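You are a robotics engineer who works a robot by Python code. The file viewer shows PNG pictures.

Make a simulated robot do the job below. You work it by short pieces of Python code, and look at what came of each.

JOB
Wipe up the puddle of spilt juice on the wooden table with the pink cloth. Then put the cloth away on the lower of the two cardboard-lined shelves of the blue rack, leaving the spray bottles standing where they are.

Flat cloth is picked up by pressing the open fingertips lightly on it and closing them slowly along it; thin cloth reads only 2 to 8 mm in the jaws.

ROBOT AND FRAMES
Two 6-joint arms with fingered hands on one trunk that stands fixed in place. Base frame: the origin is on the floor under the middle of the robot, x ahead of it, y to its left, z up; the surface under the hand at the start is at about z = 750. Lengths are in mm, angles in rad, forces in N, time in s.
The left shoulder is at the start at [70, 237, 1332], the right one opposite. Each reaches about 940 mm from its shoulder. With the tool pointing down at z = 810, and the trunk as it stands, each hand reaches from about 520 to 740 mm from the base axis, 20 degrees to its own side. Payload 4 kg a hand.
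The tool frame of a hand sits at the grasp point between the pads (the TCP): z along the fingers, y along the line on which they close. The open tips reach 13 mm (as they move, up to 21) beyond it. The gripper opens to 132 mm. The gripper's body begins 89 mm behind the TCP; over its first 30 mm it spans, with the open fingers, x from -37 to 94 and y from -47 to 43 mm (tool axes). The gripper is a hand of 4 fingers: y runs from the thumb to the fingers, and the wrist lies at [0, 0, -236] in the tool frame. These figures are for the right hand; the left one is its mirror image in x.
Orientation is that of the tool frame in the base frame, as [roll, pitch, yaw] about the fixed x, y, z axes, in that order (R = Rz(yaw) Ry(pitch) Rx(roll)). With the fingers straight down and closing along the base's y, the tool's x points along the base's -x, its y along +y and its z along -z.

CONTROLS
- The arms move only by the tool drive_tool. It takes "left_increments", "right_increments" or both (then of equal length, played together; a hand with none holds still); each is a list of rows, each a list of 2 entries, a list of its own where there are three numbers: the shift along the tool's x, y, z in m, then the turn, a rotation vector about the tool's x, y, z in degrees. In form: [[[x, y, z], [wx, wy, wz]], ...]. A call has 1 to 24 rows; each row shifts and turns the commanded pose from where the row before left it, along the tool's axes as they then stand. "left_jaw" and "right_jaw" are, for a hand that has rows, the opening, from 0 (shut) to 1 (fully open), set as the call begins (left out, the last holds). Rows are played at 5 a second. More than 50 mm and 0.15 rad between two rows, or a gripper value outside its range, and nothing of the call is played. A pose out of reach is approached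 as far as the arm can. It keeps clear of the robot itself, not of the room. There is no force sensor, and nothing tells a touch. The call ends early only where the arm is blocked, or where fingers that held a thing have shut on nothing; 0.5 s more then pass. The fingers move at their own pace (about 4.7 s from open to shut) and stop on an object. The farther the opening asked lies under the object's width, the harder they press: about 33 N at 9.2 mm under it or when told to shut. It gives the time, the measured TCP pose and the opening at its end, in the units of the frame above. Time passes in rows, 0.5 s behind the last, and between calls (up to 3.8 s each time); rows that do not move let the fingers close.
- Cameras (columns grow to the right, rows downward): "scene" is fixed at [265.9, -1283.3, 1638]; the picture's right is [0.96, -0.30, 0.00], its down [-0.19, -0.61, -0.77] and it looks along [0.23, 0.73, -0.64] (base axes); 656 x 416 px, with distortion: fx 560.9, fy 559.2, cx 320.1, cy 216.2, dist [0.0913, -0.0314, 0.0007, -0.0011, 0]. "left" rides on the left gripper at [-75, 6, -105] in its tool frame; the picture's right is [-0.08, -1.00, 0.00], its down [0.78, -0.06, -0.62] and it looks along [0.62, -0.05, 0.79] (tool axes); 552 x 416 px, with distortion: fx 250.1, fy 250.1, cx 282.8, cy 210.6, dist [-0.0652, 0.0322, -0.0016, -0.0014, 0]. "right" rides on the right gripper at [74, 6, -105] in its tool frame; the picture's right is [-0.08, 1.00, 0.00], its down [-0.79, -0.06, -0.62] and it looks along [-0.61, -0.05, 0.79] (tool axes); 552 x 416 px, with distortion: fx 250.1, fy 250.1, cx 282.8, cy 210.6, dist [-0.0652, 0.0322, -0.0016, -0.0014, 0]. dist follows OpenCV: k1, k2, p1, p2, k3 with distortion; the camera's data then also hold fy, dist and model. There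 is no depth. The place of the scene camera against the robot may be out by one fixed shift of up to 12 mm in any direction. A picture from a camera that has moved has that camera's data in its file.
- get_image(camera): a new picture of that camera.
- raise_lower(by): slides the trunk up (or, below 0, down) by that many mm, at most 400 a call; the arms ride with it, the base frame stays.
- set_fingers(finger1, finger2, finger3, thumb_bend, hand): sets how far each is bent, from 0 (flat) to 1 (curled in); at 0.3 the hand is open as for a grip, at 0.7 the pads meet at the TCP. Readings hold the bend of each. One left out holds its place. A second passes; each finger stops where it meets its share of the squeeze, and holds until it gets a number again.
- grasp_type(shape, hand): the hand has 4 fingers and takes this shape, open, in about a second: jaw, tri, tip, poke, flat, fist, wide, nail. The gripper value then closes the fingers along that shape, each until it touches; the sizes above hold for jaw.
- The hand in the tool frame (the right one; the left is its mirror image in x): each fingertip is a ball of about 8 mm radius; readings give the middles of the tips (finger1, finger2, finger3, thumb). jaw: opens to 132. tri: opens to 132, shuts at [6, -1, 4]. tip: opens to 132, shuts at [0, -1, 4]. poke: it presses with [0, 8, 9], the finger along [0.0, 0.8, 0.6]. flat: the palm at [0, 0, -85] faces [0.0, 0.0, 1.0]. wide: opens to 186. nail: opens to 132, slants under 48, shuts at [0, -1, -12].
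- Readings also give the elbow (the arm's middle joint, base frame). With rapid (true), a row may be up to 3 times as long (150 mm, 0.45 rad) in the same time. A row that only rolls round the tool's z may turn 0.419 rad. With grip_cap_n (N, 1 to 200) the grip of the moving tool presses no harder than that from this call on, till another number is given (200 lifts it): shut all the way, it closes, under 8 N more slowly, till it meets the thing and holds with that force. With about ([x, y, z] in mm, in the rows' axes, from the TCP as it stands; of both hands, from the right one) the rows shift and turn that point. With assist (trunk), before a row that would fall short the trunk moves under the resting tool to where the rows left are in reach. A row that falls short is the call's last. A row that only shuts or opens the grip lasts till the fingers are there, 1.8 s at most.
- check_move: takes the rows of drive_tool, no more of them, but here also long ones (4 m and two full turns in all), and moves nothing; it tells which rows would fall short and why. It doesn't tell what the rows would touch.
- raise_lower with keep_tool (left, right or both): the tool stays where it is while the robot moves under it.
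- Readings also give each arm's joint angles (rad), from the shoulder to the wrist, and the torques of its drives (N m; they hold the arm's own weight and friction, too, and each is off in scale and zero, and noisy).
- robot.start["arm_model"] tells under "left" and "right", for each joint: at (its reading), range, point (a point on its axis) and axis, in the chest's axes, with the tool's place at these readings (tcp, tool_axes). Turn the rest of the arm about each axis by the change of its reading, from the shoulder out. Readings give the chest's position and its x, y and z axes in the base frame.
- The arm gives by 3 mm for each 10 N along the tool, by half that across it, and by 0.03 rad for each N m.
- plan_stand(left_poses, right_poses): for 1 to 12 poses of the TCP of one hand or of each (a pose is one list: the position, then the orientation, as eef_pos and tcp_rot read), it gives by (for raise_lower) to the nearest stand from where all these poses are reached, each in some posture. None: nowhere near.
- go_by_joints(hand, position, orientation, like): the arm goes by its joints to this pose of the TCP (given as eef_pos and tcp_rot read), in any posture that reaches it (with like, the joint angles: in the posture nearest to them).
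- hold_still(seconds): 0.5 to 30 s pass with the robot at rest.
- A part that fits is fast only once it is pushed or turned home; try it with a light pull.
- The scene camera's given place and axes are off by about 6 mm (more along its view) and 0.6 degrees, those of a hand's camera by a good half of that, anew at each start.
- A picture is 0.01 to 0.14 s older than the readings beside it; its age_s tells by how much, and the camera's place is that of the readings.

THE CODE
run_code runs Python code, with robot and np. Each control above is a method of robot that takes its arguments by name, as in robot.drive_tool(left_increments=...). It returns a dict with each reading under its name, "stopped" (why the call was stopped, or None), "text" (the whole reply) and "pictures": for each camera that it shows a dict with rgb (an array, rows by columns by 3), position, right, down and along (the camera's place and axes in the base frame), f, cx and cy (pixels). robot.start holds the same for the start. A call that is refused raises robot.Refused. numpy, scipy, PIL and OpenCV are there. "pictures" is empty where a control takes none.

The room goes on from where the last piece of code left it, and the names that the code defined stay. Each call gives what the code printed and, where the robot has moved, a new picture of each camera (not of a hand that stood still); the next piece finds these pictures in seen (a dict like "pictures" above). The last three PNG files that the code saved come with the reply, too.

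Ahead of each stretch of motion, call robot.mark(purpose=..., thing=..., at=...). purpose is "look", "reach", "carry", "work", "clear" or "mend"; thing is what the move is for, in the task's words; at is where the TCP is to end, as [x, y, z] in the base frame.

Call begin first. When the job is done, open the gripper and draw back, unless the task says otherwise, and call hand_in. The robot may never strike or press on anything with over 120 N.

Request:
begin()

```text
The code runs in /workdir/runs/start0.
time_s: 0.0
left_eef_pos: [698.9, 236.0, 948.2]
left_tcp_rot: [3.141, -0.001, 3.142]
left_finger_gap: 131.9
left_shape: jaw
left_bend: [0.3, 0.3, 0.3, 0.3]
left_fingertips: [[-23.1, 74.1, 4.4], [0.1, 74.3, 5.9], [22.8, 73.9, 5.3], [-0.7, -75.9, 4.5]]
left_joint angles: [0.859, 0.0, 0.0, 0.993, 0.0, -1.85, 1.571]
left_joint torques: [23.65, -0.27, -0.79, 8.21, 0.25, 0.01, -0.14]
left_elbow: [359.8, 236.6, 1121.2]
right_eef_pos: [378.5, -438.7, 954.5]
right_tcp_rot: [3.14, -0.001, -3.141]
right_finger_gap: 132.1
right_shape: jaw
right_bend: [0.3, 0.3, 0.3, 0.3]
right_fingertips: [[22.7, 73.8, 5.1], [0.3, 73.8, 5.9], [-23.1, 74.2, 5.5], [0.1, -75.4, 3.8]]
right_joint angles: [-0.487, 1.663, 0.0, 2.128, -1.77, 1.114, 2.196]
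right_joint torques: [8.72, 13.83, -0.32, 0.54, 0.1, -0.06, 0.01]
right_elbow: [112.8, -594.7, 1347.2]
trunk travel left (down, up): [-814.0, 126.0]
chest position: [-0.4, 1.0, 1331.5]
chest axes: [[1.0, -0.0003, -0.0003], [0.0003, 1.0, 0.0001], [0.0003, -0.0001, 1.0]]
at 0 s; pictures: scene, right, left
```

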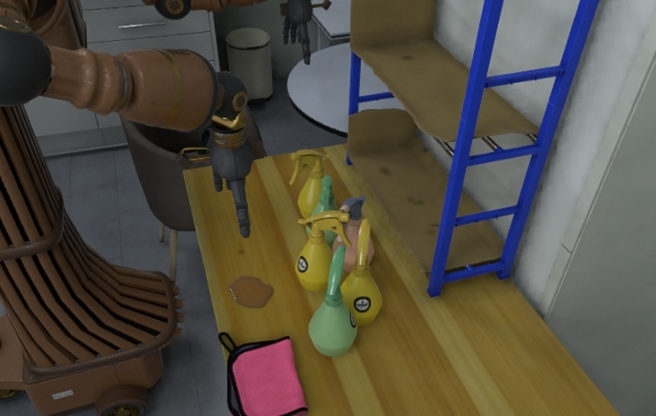

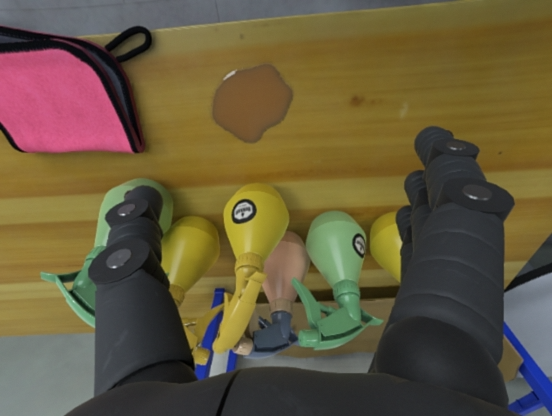

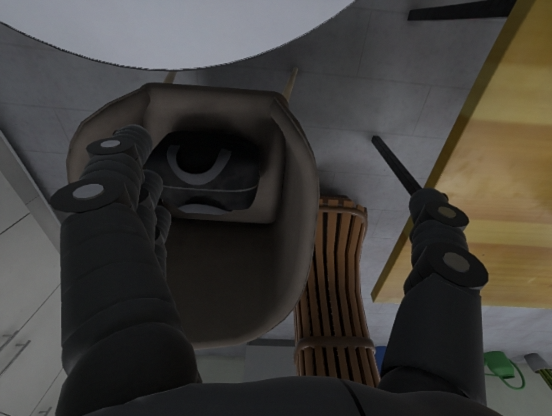

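```python
import cv2, json
from PIL import Image
s=robot.start
print(s.keys())
for k,p in s['pictures'].items():
    print(k,{a:b for a,b in p.items() if a!='rgb'})
print(s['arm_model'])
def up(p,name,k=2,box=None):
    im=Image.fromarray(p['rgb'])
    if box: im=im.crop(box)
    im=im.resize((int(im.width*k),int(im.height*k)),Image.LANCZOS); im.save(name)
up(s['pictures']['scene'],'scene.png',2.5)
up(s['pictures']['right'],'right.png',2.5)
```

```text
dict_keys(['stopped', 'text', 'time_s', 'left_eef_pos', 'left_tcp_rot', 'left_finger_gap', 'left_shape', 'left_bend', 'left_fingertips', 'left_joint angles', 'left_joint torques', 'left_elbow', 'right_eef_pos', 'right_tcp_rot', 'right_finger_gap', 'right_shape', 'right_bend', 'right_fingertips', 'right_joint angles', 'right_joint torques', 'right_elbow', 'trunk travel left (down, up)', 'chest position', 'chest axes', 'pictures', 'arm_model'])
scene {'position': array([  265.9, -1283.3,  1638. ]), 'right': array([ 0.9551, -0.2962,  0.    ]), 'down': array([-0.1897, -0.6117, -0.768 ]), 'along': array([ 0.2275,  0.7335, -0.6405]), 'f': 560.9, 'cx': 320.1, 'cy': 216.2, 'fy': 559.2, 'dist': array([ 0.0913, -0.0314,  0.0007, -0.0011,  0.    ]), 'model': 'radial', 'age_s': 0.076}
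right {'position': array([ 303.2, -434.8, 1059.4]), 'right': array([7.72e-02, 9.97e-01, 8.00e-04]), 'down': array([ 0.7853, -0.0613,  0.6161]), 'along': array([ 0.6144, -0.0468, -0.7876]), 'f': 250.1, 'cx': 282.8, 'cy': 210.6, 'fy': 250.1, 'dist': array([-0.0652,  0.0322, -0.0016, -0.0014,  0.    ]), 'model': 'radial', 'age_s': 0.081}
left {'position': array([ 773.7,  242.3, 1052.6]), 'right': array([ 7.67e-02, -9.97e-01,  8.00e-04]), 'down': array([-0.7841, -0.0598,  0.6178]), 'along': array([-0.6159, -0.0479, -0.7864]), 'f': 250.1, 'cx': 282.8, 'cy': 210.6, 'fy': 250.1, 'dist': array([-0.0652,  0.0322, -0.0016, -0.0014,  0.    ]), 'model': 'radial', 'age_s': 0.088}
{'left': {'at': [0.85835, -0.00017, 0.0, 0.99222, -0.00052, -1.85057, 1.57045], 'range': [[-1.15192, 2.96706], [-0.40143, 2.56563], [0.0, 0.0], [0.03491, 2.51327], [-2.86234, 2.86234], [-2.00713, 2.00713], [-3.00197, 3.00197]], 'point': [[69.6, 163.9, 0.3], [69.6, 236.8, 0.3], [151.0, 236.8, -70.0], [361.3, 236.7, -210.2], [475.0, 236.7, -210.1], [698.2, 236.7, -145.8], [698.3, 236.7, -200.8]], 'axis': [[0.0, -1.0, 0.0001], [0.6534, 0.0001, 0.757], [0.0, 0.0, 0.0], [-0.0001, -1.0, 0.0002], [-0.961, 0.0001, -0.2765], [0.0, -1.0, -0.0003], [-0.0003, -0.0003, 1.0]], 'slides': [False, False, False, False, False, False, False], 'tcp': [698.3, 236.8, -382.2], 'tool_axes': [[-1.0, 0.0004, -0.0003], [0.0004, 1.0, 0.0003], [0.0003, 0.0003, -1.0]]}, 'right': {'at': [-0.4873, 1.66382, 0.0, 2.12703, -1.76924, 1.11387, 2.19597], 'range': [[-1.15192, 2.96706], [-0.40143, 2.56563], [0.0, 0.0], [0.03491, 2.51327], [-2.86234, 2.86234], [-2.00713, 2.00713], [-3.00197, 3.00197]], 'point': [[69.6, -163.7, 0.3], [69.6, -236.6, 0.3], [74.2, -343.7, 9.1], [112.8, -593.5, 15.1], [208.1, -562.4, -38.6], [377.1, -440.3, -141.0], [377.1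, -440.3, -196.0]], 'axis': [[0.0, -1.0, 0.0001], [-0.8838, 0.0, 0.4679], [0.0, 0.0, 0.0], [0.4659, 0.093, 0.8799], [0.7276, 0.5257, -0.4408], [-0.5855, 0.8107, 0.0003], [0.0001, 0.0005, -1.0]], 'slides': [False, False, False, False, False, False, False], 'tcp': [377.1, -440.2, -377.3], 'tool_axes': [[-1.0, -0.0003, -0.0001], [-0.0003, 1.0, 0.0005], [0.0001, 0.0005, -1.0]]}}
at 0 s; pictures: scene.png, right.png
```

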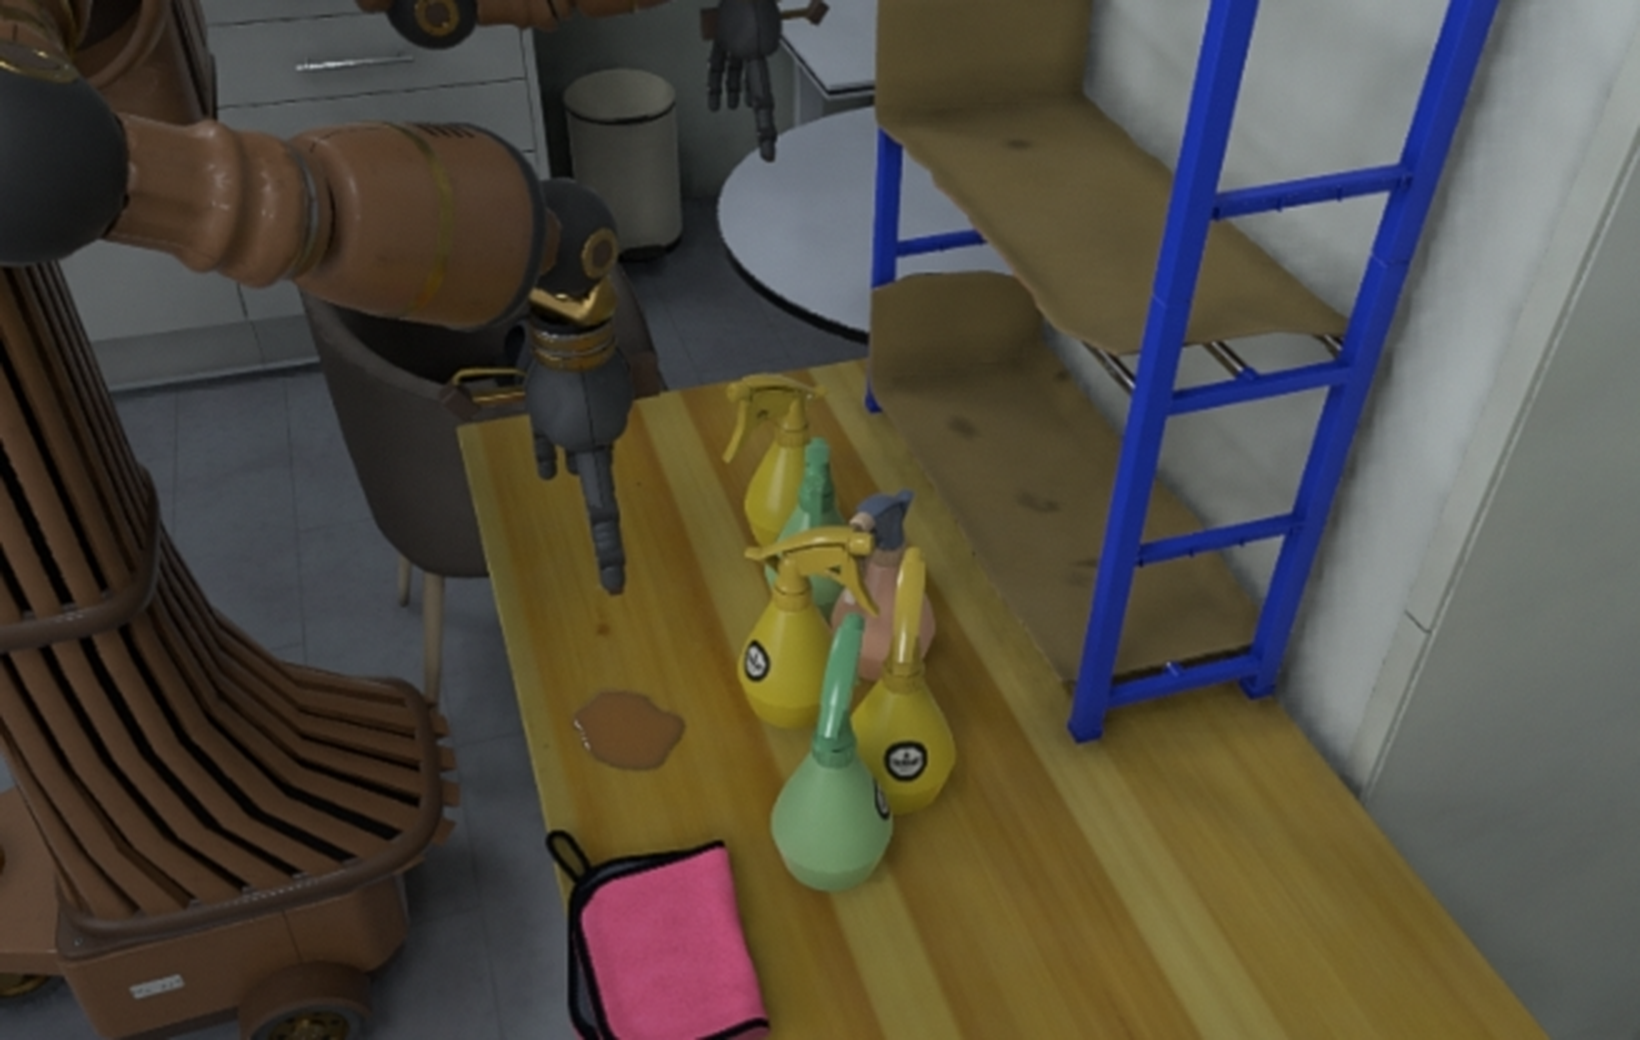

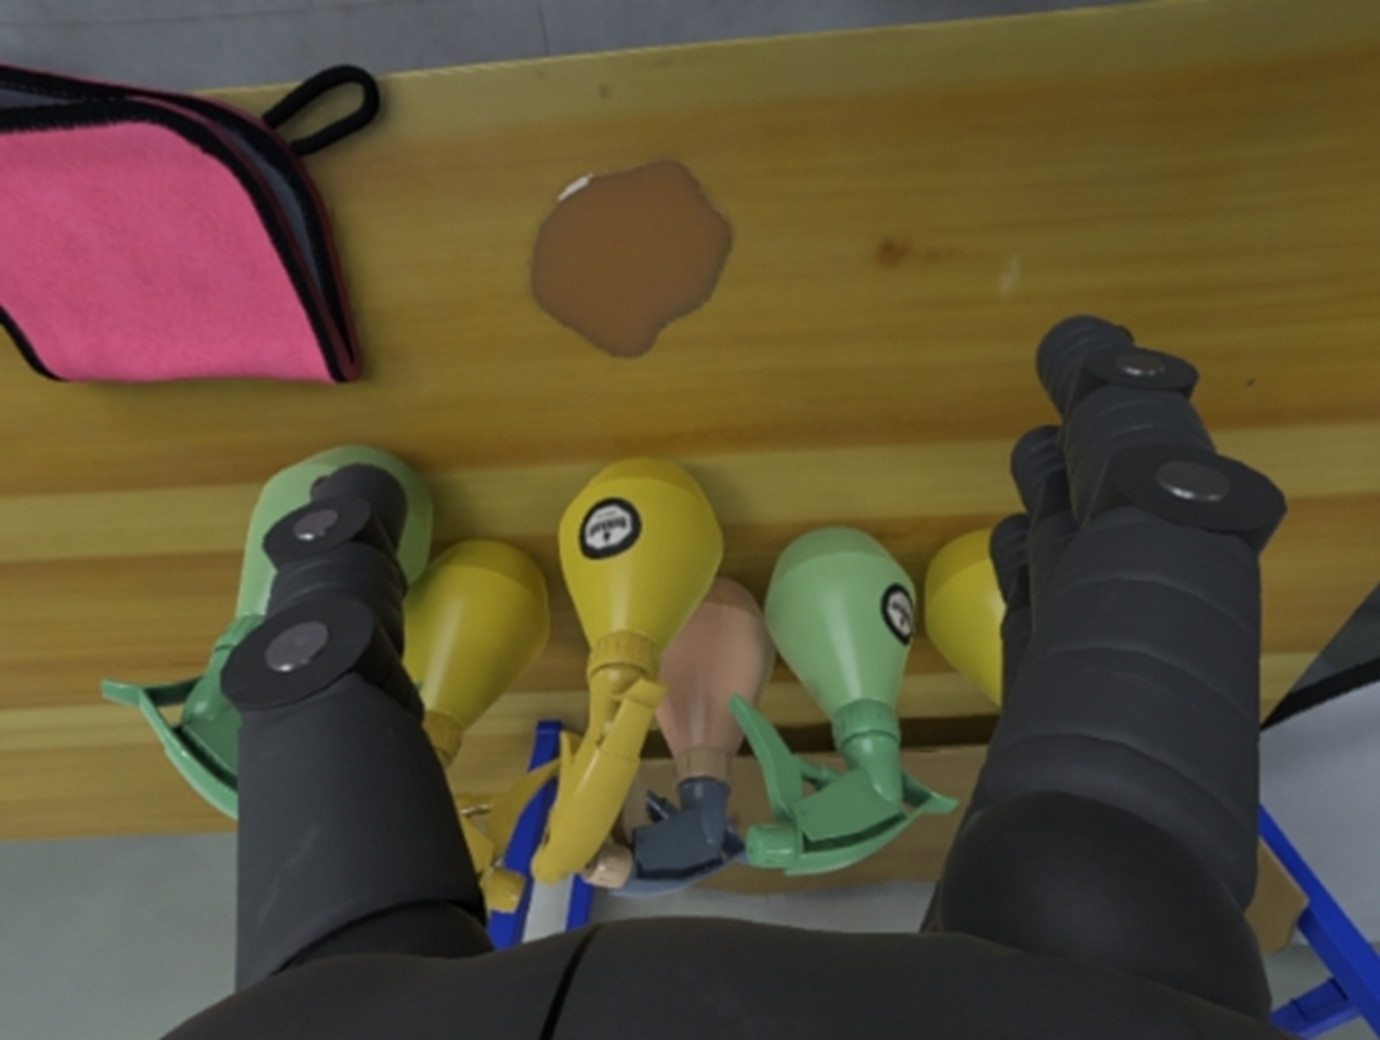

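```python
from scipy.spatial.transform import Rotation as Rot
P0=s['pictures']
def ray(p,u,v):
    K=np.array([[p['f'],0,p['cx']],[0,p.get('fy',p['f']),p['cy']],[0,0,1]])
    x,y=cv2.undistortPointsIter(np.array([[[u,v]]],float),K,np.array(p['dist']),None,None,(cv2.TERM_CRITERIA_COUNT|cv2.TERM_CRITERIA_EPS,100,1e-9))[0,0]
    d=x*p['right']+y*p['down']+p['along']
    return np.array(p['position'],float),d/np.linalg.norm(d)
def onz(p,u,v,z):
    o,d=ray(p,u,v); return o+d*(z-o[2])/d[2]
def onax(p,u,v,ax,val):
    o,d=ray(p,u,v); return o+d*(val-o[ax])/d[ax]
def proj(p,X):
    X=np.atleast_2d(np.array(X,float))-p['position']
    c=np.stack([X@p['right'],X@p['down'],X@p['along']],1)
    K=np.array([[p['f'],0,p['cx']],[0,p.get('fy',p['f']),p['cy']],[0,0,1]])
    uv,_=cv2.projectPoints(c,np.zeros(3),np.zeros(3),K,np.array(p['dist']))
    return uv[:,0]
def tri(*obs):
    A=np.zeros((3,3));b=np.zeros(3);R=[]
    for p,u,v in obs:
        o,d=ray(p,u,v);M=np.eye(3)-np.outer(d,d);A+=M;b+=M@o;R.append((o,M))
    X=np.linalg.solve(A,b)
    return X.round(1),[round(float(np.linalg.norm(M@(X-o))),1) for o,M in R]
np.set_printoptions(suppress=True,precision=3,linewidth=160)
S,Rc,Lc=P0['scene'],P0['right'],P0['left']
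def q(x,k=2.5): return (x+0.5)/k-0.5
def T(a,b): return tri((S,q(a[0]),q(a[1])),(Rc,q(b[0]),q(b[1])))
print('knot',T((603,628),(890,251)))
print('puddle tip',T((685,727),(630,357)))
print('cloth corner',T((722,845),(350,380)))
print('loop',T((556,833),(368,75)))
print('logo yellow',T((756,661),(610,528)))
print('foot',T((1085,738),(550,722)))
up(S,'a.png',5,(200,260,400,416)); up(S,'b.png',4,(330,80,560,310)); up(Lc,'c.png',2)
```

```text
knot (array([ 372. , -364.3,  782.9]), [5.2, 5.2])
puddle tip (array([ 417.3, -483.4,  764.2]), [6.0, 6.0])
cloth corner (array([ 413.4, -620.6,  775.5]), [5.3, 5.3])
loop (array([ 295.4, -565.9,  766.2]), [4.9, 4.9])
logo yellow (array([ 474.1, -493.7,  832.7]), [2.4, 2.4])
foot (array([ 726.1, -595.1,  761.9]), [0.7, 0.7])
at 0 s; pictures: a.png, b.png, c.png
```

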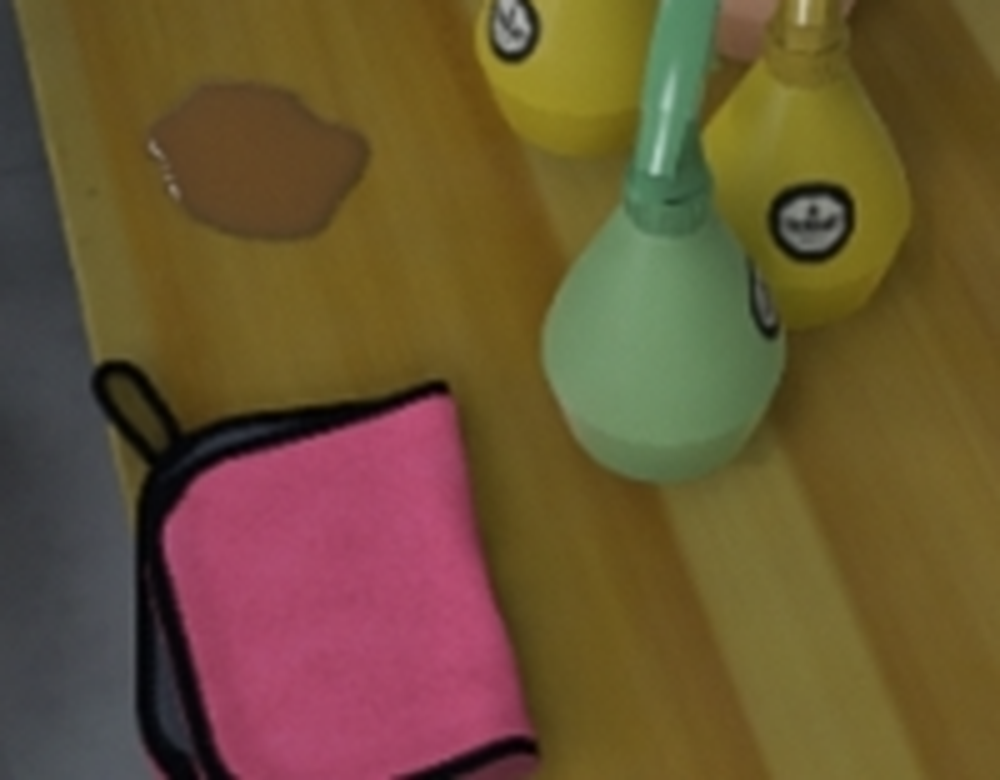

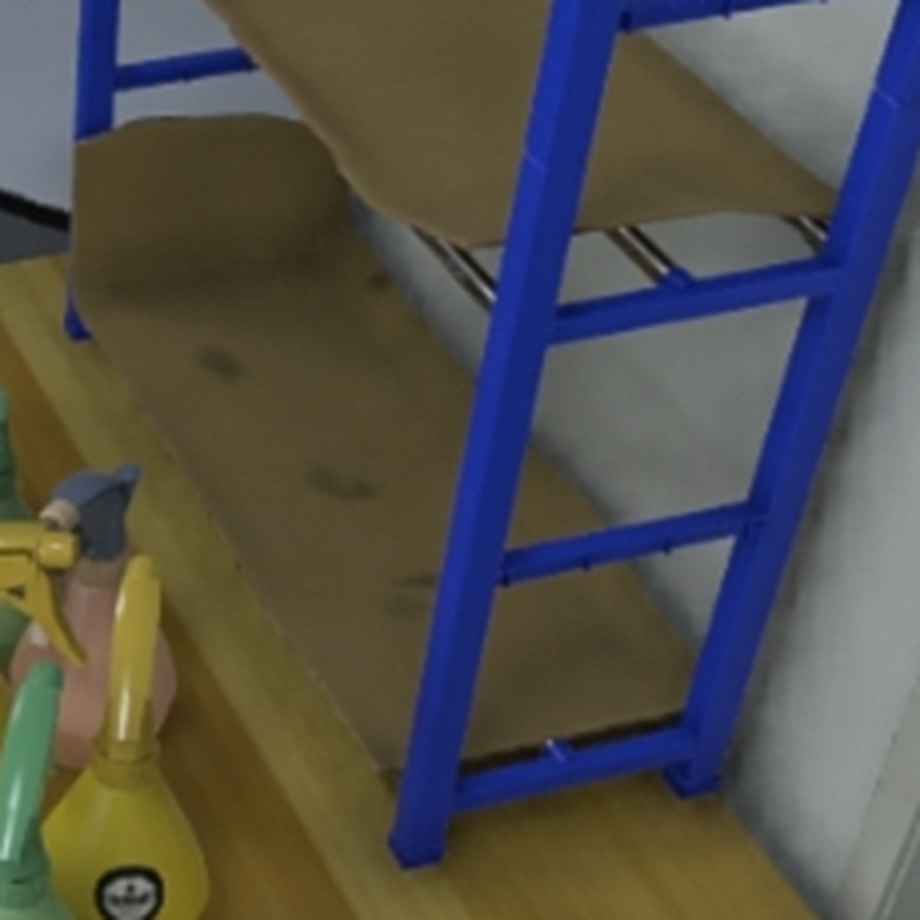

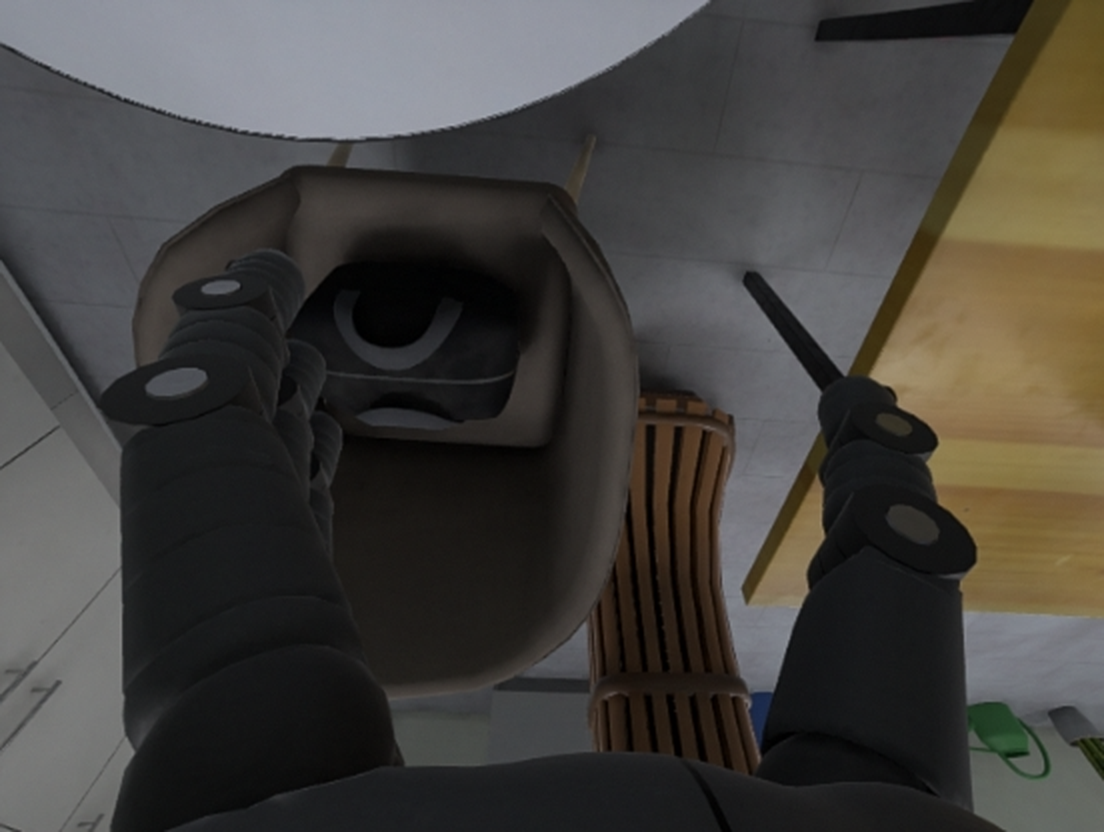

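```python
def RR(r,h='right'): return Rot.from_euler('xyz',r[h+'_tcp_rot']).as_matrix()
def tips(r,h='right'): return np.array(r[h+'_eef_pos'])+np.array(r[h+'_fingertips'])@RR(r,h).T
for h in ['right','left']:
    print(h,tips(s,h)); print(proj(S,tips(s,h)))
print(proj(Rc,tips(s)));print(proj(Lc,tips(s,'left')))
def ov(p,pts,name,k,box=None,col=(255,0,0),rad=None):
    im=Image.fromarray(p['rgb'])
    if box is None: box=(0,0,im.width,im.height)
    im=im.crop(box); im=np.array(im.resize((int(im.width*k),int(im.height*k)),Image.BICUBIC))
    for X,uv in zip(np.atleast_2d(pts),proj(p,pts)):
        c=(int(round((uv[0]-box[0]+.5)*k-.5)),int(round((uv[1]-box[1]+.5)*k-.5)))
        cv2.circle(im,c,2,col,-1)
        if rad: cv2.circle(im,c,int(rad*p['f']/((X-p['position'])@p['along'])*k),col,1)
    Image.fromarray(im).save(name)
ov(S,tips(s),'a.png',10,(205,170,275,245),rad=8)
ov(S,tips(s,'left'),'b.png',10,(270,0,340,75),rad=8)
ov(Rc,tips(s),'c.png',2.5,rad=8)
```

```text
right [[ 355.751 -364.905  949.54 ]
 [ 378.15  -364.891  948.718]
 [ 401.551 -364.478  949.095]
 [ 378.441 -514.094  950.58 ]]
[[227.795 191.462]
 [238.848 189.814]
 [250.172 187.514]
 [254.45  235.817]]
left [[721.965 310.112 943.821]
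 [698.764 310.303 942.344]
 [676.065 309.894 942.967]
 [699.626 160.103 943.654]]
[[308.063  42.888]
 [300.701  44.252]
 [293.494  45.   ]
 [315.376  64.541]]
[[438.124 145.597]
 [424.874 184.778]
 [415.078 218.952]
 [149.479 204.857]]
[[128.899 144.567]
 [142.892 184.98 ]
 [153.547 218.729]
 [420.906 202.653]]
at 0 s; pictures: a.png, b.png, c.png
```

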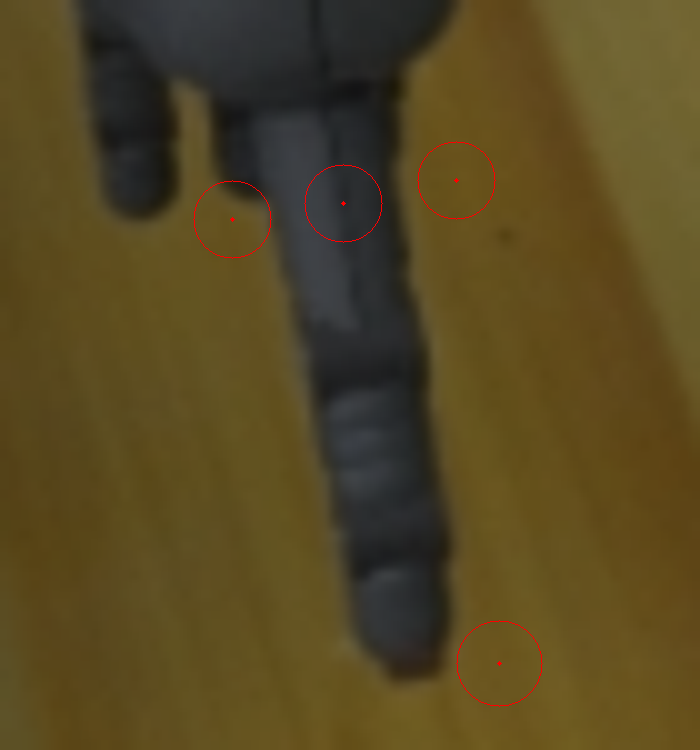

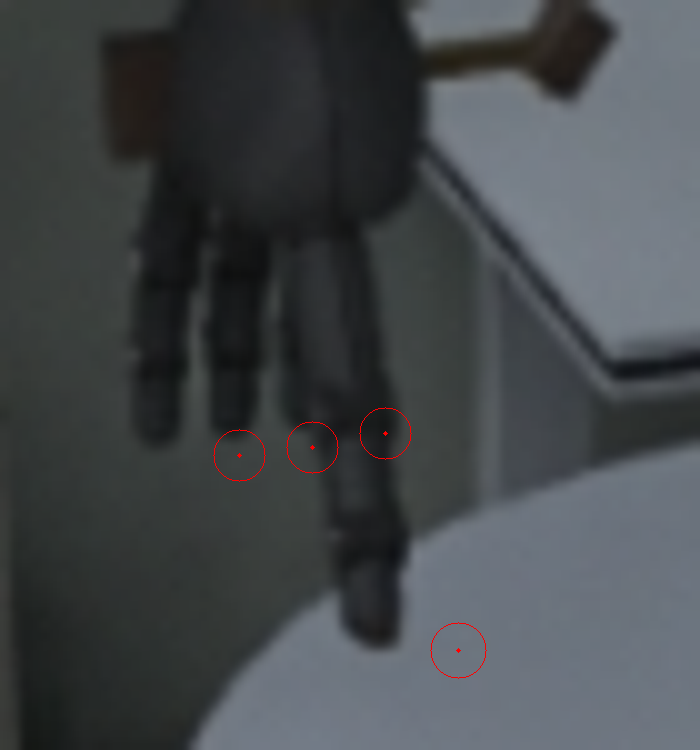

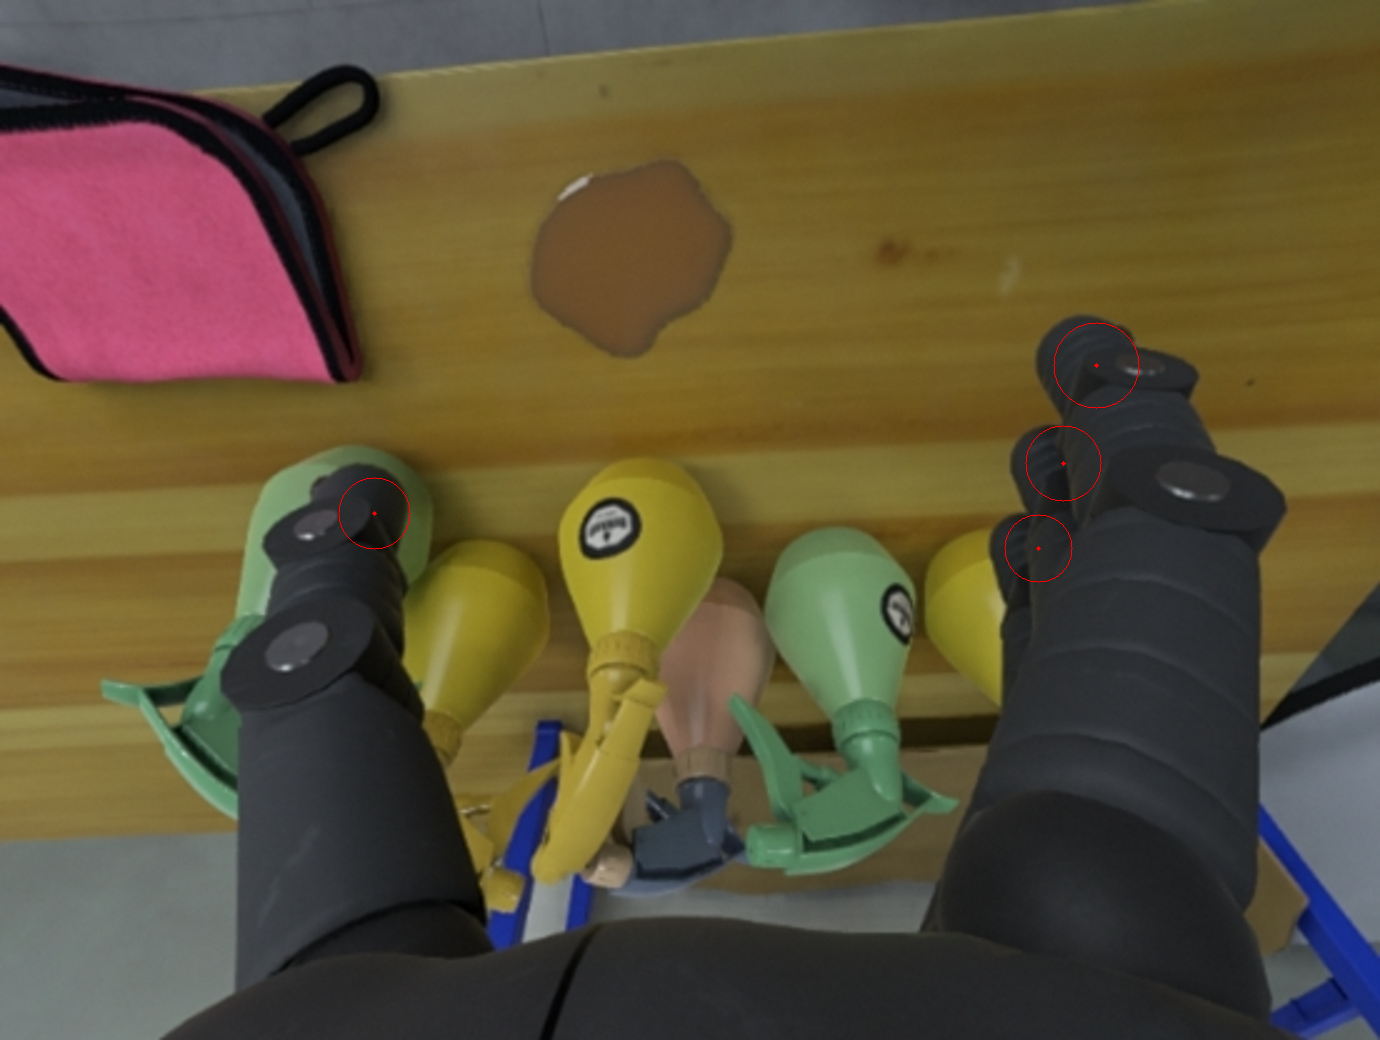

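```python
from scipy.optimize import least_squares
def corr(p,c):
    # c: rot (cam axes) , shift (cam axes)
    M=np.stack([p['right'],p['down'],p['along']],1)
    U,_,Vt=np.linalg.svd(M);M=U@Vt
    M2=M@Rot.from_rotvec(c[:3]).as_matrix()
    o=dict(p);o['right'],o['down'],o['along']=M2.T;o['position']=np.array(p['position'])+M@c[3:6]
    return o
def cq(x,y,box,k): return (box[0]+(x+.5)/k-.5, box[1]+(y+.5)/k-.5)
tr,tl=tips(s),tips(s,'left')
known=[(tr[0],cq(139,182,(205,170),10)),(tr[3],cq(402,627,(205,170),10)),
       (tl[2],cq(157,421,(270,0),10)),(tl[1],cq(232,412,(270,0),10)),(tl[3],cq(372,616,(270,0),10))]
knownR=[(tr[0],(q(1085),q(362))),(tr[1],(q(1050),q(464))),(tr[2],(q(1025),q(549))),(tr[3],(q(364),q(505)))]
ties=[((603,628),(890,251),1),((685,727),(630,357),1),((546,746),(604,91),1),((722,845),(350,380),0),((756,661),(610,528),0),((638.7,484),(1250,382),1)]
def res(x):
    Sx,Rx=corr(S,x[:6]),corr(Rc,x[6:12]);zt=x[12]
    r=[x[:3]/0.008,x[3:6]/8,x[6:9]/0.005,x[9:12]/2.5,[(zt-750)/6]]
    for X,uv in known: r.append((proj(Sx,X)[0]-uv)/0.7)
    for X,uv in knownR: r.append((proj(Rx,X)[0]-uv)/2.5)
    for a,b,t in ties:
        if t:
            X=onz(Rx,q(b[0]),q(b[1]),zt); r.append((proj(Sx,X)[0]-(q(a[0]),q(a[1])))/1.0)
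        else:
            o1,d1=ray(Sx,q(a[0]),q(a[1]));o2,d2=ray(Rx,q(b[0]),q(b[1]));n=np.cross(d1,d2);n/=np.linalg.norm(n)
            r.append([(o1-o2)@n/2.5])
    return np.concatenate(r)
f=least_squares(res,np.r_[np.zeros(12),750],x_scale=[.01]*3+[5]*3+[.01]*3+[5]*3+[5],diff_step=None)
print(f.x,f.fun.round(1))
cS,cR=f.x[:6],f.x[6:12]
S1,R1=corr(S,cS),corr(Rc,cR)
def T(a,b): return tri((S1,q(a[0]),q(a[1])),(R1,q(b[0]),q(b[1])))
for a,b,t in ties: print(T(a,b))
print('loop',T((556,833),(368,75)))
print('foot',T((1085,738),(550,722)))
```

```text
[ -0.004   0.011  -0.      6.088   2.803  -0.052  -0.001   0.001  -0.002   2.226   0.497  -0.312 749.279] [-0.5  1.4 -0.1  0.8  0.4 -0.  -0.1  0.2 -0.5  0.9  0.2 -0.1 -0.1 -0.1  0.1  0.1 -0.1  0.1 -0.2 -0.3  0.1  0.5  0.  -0.3  0.2  0.2 -0.5  0.5 -0.4  0.1  0.7
 -0.2  1.4 -0.2 -1.8 -0.1  0.9  0.1 -0.2  0.5 -0.4]
(array([ 386.6, -352.9,  753.7]), [1.0, 1.0])
(array([ 431.5, -483.6,  744.9]), [0.9, 0.9])
(array([ 314.5, -476. ,  751.6]), [0.3, 0.3])
(array([ 425.1, -626.9,  763.4]), [0.1, 0.1])
(array([ 491. , -495.2,  816.3]), [0.2, 0.2])
(array([ 466.6, -147.2,  750.5]), [0.7, 0.7])
loop (array([ 304. , -569.8,  754.4]), [2.9, 2.9])
foot (array([ 747.3, -599.7,  748.6]), [0.8, 0.8])
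at 0 s; pictures: none, as the robot has not moved
```

```python
def ortho(p,z,xr,yr,k,name,grid=50):
    # image: up = +x, left=+y
    xs=np.arange(xr[1],xr[0],-1/k);ys=np.arange(yr[1],yr[0],-1/k)
    X,Y=np.meshgrid(xs,ys,indexing='ij')
    Pn=np.stack([X,Y,np.full_like(X,z)],-1)-p['position']
    cz=Pn@p['along'];x=Pn@p['right']/cz;y=Pn@p['down']/cz
    k1,k2,p1,p2,k3=p['dist'];r2=x*x+y*y;ra=1+k1*r2+k2*r2*r2
    u=p['f']*(x*ra+2*p1*x*y+p2*(r2+2*x*x))+p['cx'];v=p['fy']*(y*ra+p1*(r2+2*y*y)+2*p2*x*y)+p['cy']
    u[(cz<=0)|(r2>3)]=-10
    im=cv2.remap(p['rgb'],u.astype('f4'),v.astype('f4'),cv2.INTER_CUBIC)
    o=im.copy()
    for gx in range(int(np.ceil(xr[0]/grid))*grid,int(xr[1])+1,grid):
        r=int((xr[1]-gx)*k);cv2.line(o,(0,r),(im.shape[1],r),(255,255,255),1)
    for gy in range(int(np.ceil(yr[0]/grid))*grid,int(yr[1])+1,grid):
        c=int((yr[1]-gy)*k);cv2.line(o,(c,0),(c,im.shape[0]),(255,255,255),1)
    im=cv2.addWeighted(im,.7,o,.3,0)
    for gx in range(int(np.ceil(xr[0]/grid))*grid,int(xr[1])+1,grid):
        cv2.putText(im,str(gx),(2,int((xr[1]-gx)*k)-2),0,.45,(0,255,255),1)
    for gy in range(int(np.ceil(yr[0]/grid))*grid,int(yr[1])+1,grid):
        cv2.putText(im,str(gy),(int((yr[1]-gy)*k)+2,14),0,.45,(0,255,255),1)
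    Image.fromarray(im).save(name)
ortho(S1,750,(250,1000),(-900,50),1.4,'a.png')
ortho(R1,750,(250,600),(-850,-250),2,'b.png')
for n,(u,v) in dict(fr=(1085,738),br=(1258,694),fl=(873,410),tabcorner=(458,427),tabfar=(866,361),tabback=(1545,1038),tabfront=(560,850)).items(): print(n,onz(S1,q(u),q(v),750))
```

```text
fr [ 747.361 -600.091  750.   ]
br [ 912.922 -597.321  750.   ]
fl [742.616 -92.472 750.   ]
tabcorner [303.313   7.611 750.   ]
tabfar [768.803   3.576 750.   ]
tabback [ 921.122 -934.531  750.   ]
tabfront [ 307.27  -583.395  750.   ]
at 0 s; pictures: a.png, b.png
```

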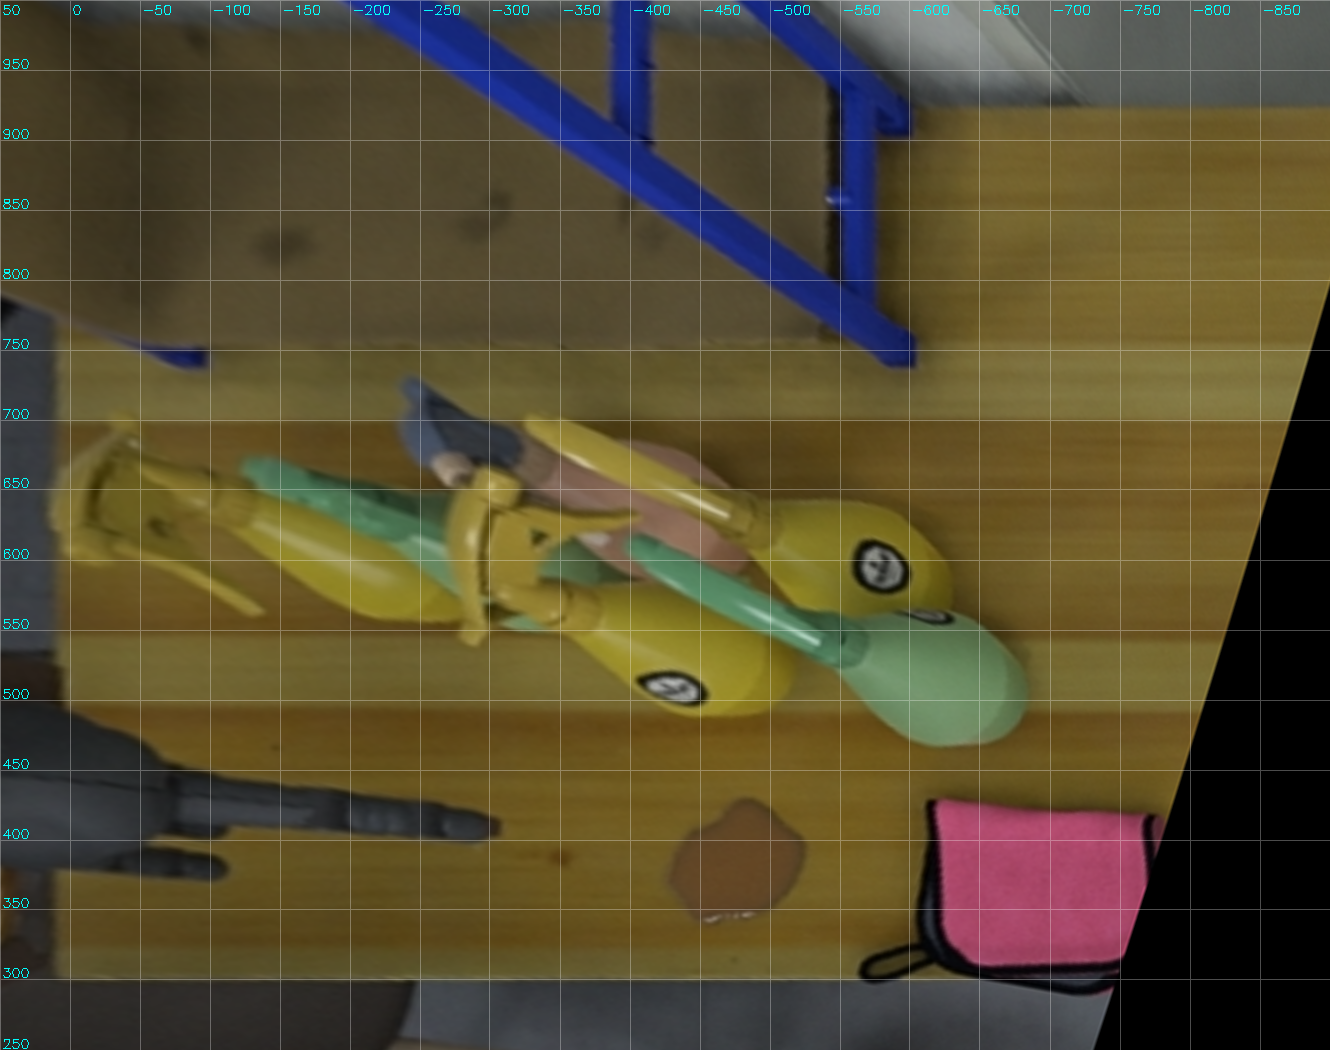

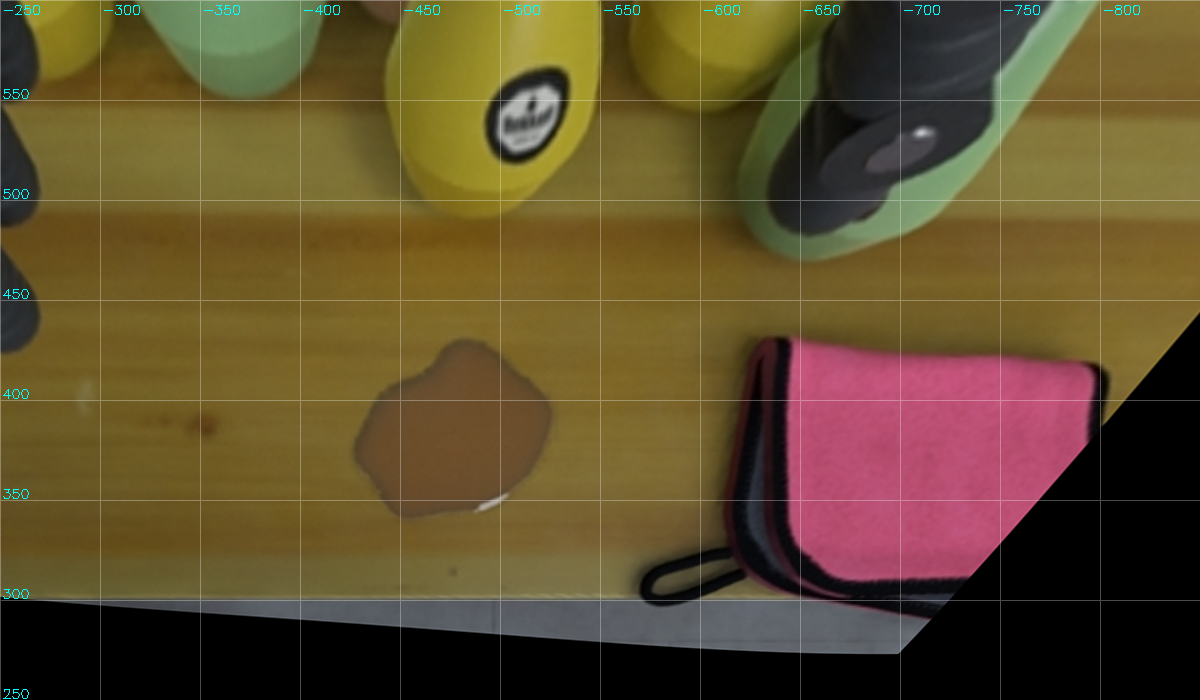

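```python
def Sq(u,v): return (S1,q(u),q(v))
print('rungs at y=-595')
for n,(u,v) in dict(r0a=(1115,697),r0b=(1250,667),r1a=(1142,554),r1b=(1290,525),r2a=(1172,402),r2b=(1343,372),r3a=(1218,206),r3b=(1400,178)).items(): print(n,onax(*Sq(u,v),1,-592))
print('lower card near edge, y=-578')
for (u,v) in [(1118,677),(1250,645)]: print(onax(*Sq(u,v),1,-578))
print('lower card front edge x=740')
for (u,v) in [(1062,680),(1000,592),(940,500),(875,388),(872,290)]: print(onax(*Sq(u,v),0,740),onz(*Sq(u,v),790))
print('upper card front edge')
for (u,v) in [(1120,353),(1060,330),(1020,280),(940,190),(878,122)]: print(onax(*Sq(u,v),0,740),onz(*Sq(u,v),1105))
print('upper card back edge')
for (u,v) in [(1345,318),(1230,225),(1085,97)]: print(onax(*Sq(u,v),0,925),onz(*Sq(u,v),1105))
print('bottles')
print('yellow front neck',T((792,597),(622,660)))
print('yellow front nozzle',T((868,544),(548,872)))
print('yellow front tail',T((750,553),(652,690)))
print('pink neck',T((884,555),(702,768)))
print('pink nozzle',T((860,523),(600,868)))
print('green tail',T((818,442),(955,802)))
up(S,'a.png',7,(275,135,400,290)); up(Rc,'b.png',4,(180,230,420,400))
```

```text
rungs at y=-595
r0a [ 773.932 -592.     783.334]
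r0b [ 900.97  -592.     781.417]
r1a [ 770.386 -592.     941.4  ]
r1b [ 898.217 -592.     938.993]
r2a [ 767.75  -592.    1081.504]
r2b [ 903.443 -592.    1079.425]
r3a [ 769.571 -592.    1228.739]
r3b [ 900.059 -592.    1227.68 ]
lower card near edge, y=-578
[ 782.795 -578.     790.727]
[ 906.853 -578.     792.826]
lower card front edge x=740
[ 740.    -562.103  784.376] [ 736.903 -566.89   790.   ]
[ 740.    -436.485  776.011] [ 732.373 -450.32   790.   ]
[ 740.    -291.397  773.825] [ 731.203 -310.075  790.   ]
[ 740.    -101.773  785.588] [ 737.567 -107.923  790.   ]
[740.    -79.305 893.64 ] [805.463  89.307 790.   ]
upper card front edge
[ 740.    -560.043 1107.466] [ 742.188 -556.651 1105.   ]
[ 740.    -474.21  1075.961] [ 715.685 -516.356 1105.   ]
[ 740.    -400.972 1079.027] [ 718.133 -442.292 1105.   ]
[ 740.    -232.612 1077.111] [ 716.6   -285.231 1105.   ]
[ 740.     -74.471 1073.285] [ 713.571 -142.816 1105.   ]
upper card back edge
[ 925.    -553.886 1098.099] [ 916.61  -563.292 1105.   ]
[ 925.    -396.645 1095.222] [ 913.176 -412.744 1105.   ]
[ 925.    -134.165 1098.301] [ 916.852 -148.53  1105.   ]
bottles
yellow front neck (array([ 524.1, -488.4,  872.9]), [0.2, 0.2])
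yellow front nozzle (array([ 574.7, -521.7,  944.4]), [0.8, 0.8])
yellow front tail (array([ 495.6, -468.5,  911.6]), [0.6, 0.6])
pink neck (array([ 614.4, -459.8,  873.5]), [1.6, 1.6])
pink nozzle (array([ 575.9, -498.5,  944.5]), [1.1, 1.1])
green tail (array([ 595.9, -336.4,  909.1]), [1.7, 1.7])
at 0 s; pictures: a.png, b.png
```

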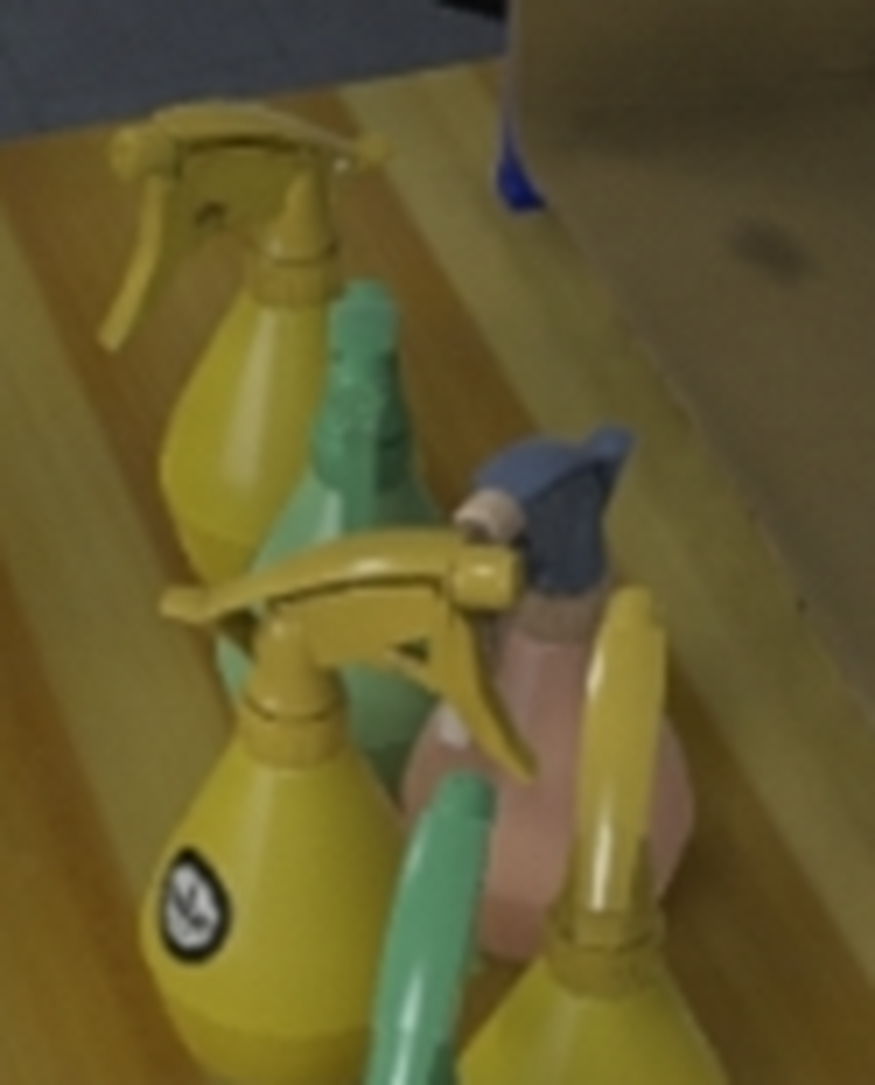

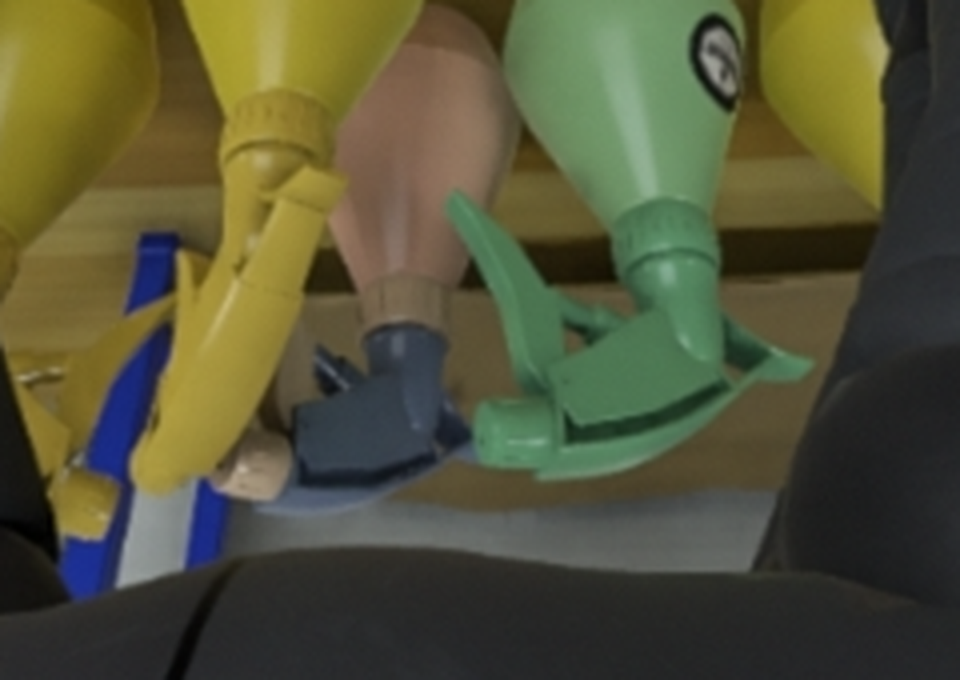

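```python
AM=s['arm_model']['right']
def fk(qv,chest=np.array([-0.4,1,1331.5])):
    R=np.eye(3);t=np.zeros(3);pts=[]
    for a,p,q0,qq in zip(AM['axis'],AM['point'],AM['at'],qv):
        a=np.array(a);p=np.array(p);pts.append(R@p+t)
        if np.linalg.norm(a)<.5: continue
        Rj=Rot.from_rotvec(a/np.linalg.norm(a)*(qq-q0)).as_matrix()
        t=R@(p-Rj@p)+t;R=R@Rj
    return R@np.array(AM['tcp'])+t+chest,R@np.array(AM['tool_axes']).T,np.array(pts)+chest
idx=[0,1,3,4,5,6];rng=np.array(AM['range'])[idx]
def ik(P,R,q0,chest=np.array([-0.4,1,1331.5])):
    def full(x): v=np.zeros(7);v[idx]=x;return v
    def r(x):
        p,Rr,_=fk(full(x),chest);return np.r_[p-P,300*Rot.from_matrix(Rr@R.T).as_rotvec()]
    f=least_squares(r,np.clip(np.array(q0)[idx],rng[:,0]+1e-3,rng[:,1]-1e-3),bounds=(rng[:,0],rng[:,1]))
    return full(f.x),np.linalg.norm(f.fun)
Rdown=np.diag([-1.,1,-1])
def ori(tilt=0,yaw=0,spin=0): return Rot.from_euler('z',yaw,degrees=True).as_matrix()@Rot.from_euler('y',-tilt,degrees=True).as_matrix()@Rot.from_euler('z',spin,degrees=True).as_matrix()@Rdown
print('Y3 neck',onz(S1,q(793),q(435),875),'nozzle',onz(S1,q(733),q(392),944),'tail',onz(S1,q(822),q(392),911))
print('G1 neck',onz(S1,q(834),q(748),875),'Y1',onz(S1,q(905),q(672),875))
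qq=np.array(AM['at'])
for P,R in [((362,-700,780),ori()),((385,-477,780),ori()),((385,-380,780),ori()),((400,-250,920),ori(10)),((480,-150,950),ori(25)),((620,-150,950),ori(40)),((720,-180,920),ori(45)),((815,-210,880),ori(45)),((815,-210,835),ori(45)),((815,-230,835),ori(45,-20))]:
    qq,e=ik(np.array(P,float),R,qq);pts=fk(qq)[2]
    print(P,round(e,1),qq.round(2),'elbow',pts[3].round(),'wrist',pts[5].round())
```

```text
Y3 neck [ 591.316 -277.418  875.   ] nozzle [ 531.356 -291.937  944.   ] tail [ 621.977 -268.415  911.   ]
G1 neck [ 504.173 -652.772  875.   ] Y1 [ 580.121 -596.558  875.   ]
(362, -700, 780) 0.0 [-0.08  1.01  0.    1.08 -2.04  1.24  1.13] elbow [  85. -539. 1140.] wrist [ 362. -700. 1016.]
(385, -477, 780) 0.0 [-0.21  0.78  0.    1.71 -2.38  1.46  1.67] elbow [  47. -488. 1076.] wrist [ 385. -477. 1016.]
(385, -380, 780) 0.0 [-0.18  0.52  0.    1.86 -2.63  1.64  1.71] elbow [  44. -413. 1020.] wrist [ 385. -380. 1016.]
(400, -250, 920) 15.3 [-0.1   0.22  0.    2.31 -2.86  2.01  1.75] elbow [  65. -314.  981.] wrist [ 357. -269. 1154.]
(480, -150, 950) 79.1 [-0.01  0.07  0.    2.26 -2.86  1.81  1.67] elbow [  97. -259.  974.] wrist [ 382. -246. 1164.]
(620, -150, 950) 82.5 [ 0.16  0.04  0.    1.92 -2.86  1.38  1.54] elbow [ 158. -250.  983.] wrist [ 471. -246. 1124.]
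(720, -180, 920) 67.0 [ 0.34  0.05  0.    1.53 -2.86  1.08  1.46] elbow [ 219. -253. 1005.] wrist [ 554. -255. 1077.]
(815, -210, 880) 49.5 [ 0.64  0.05  0.    0.94 -2.86  0.79  1.38] elbow [ 309. -252. 1064.] wrist [ 650. -262. 1036.]
(815, -210, 835) 43.5 [ 0.69  0.03  0.    0.73 -2.86  0.62  1.35] elbow [ 320. -246. 1074.] wrist [ 653. -255.  990.]
(815, -230, 835) 95.2 [ 1.02  0.04  0.    0.03 -2.86  0.25  1.54] elbow [ 390. -250. 1170.] wrist [ 671. -264.  973.]
at 0 s; pictures: none, as the robot has not moved
```

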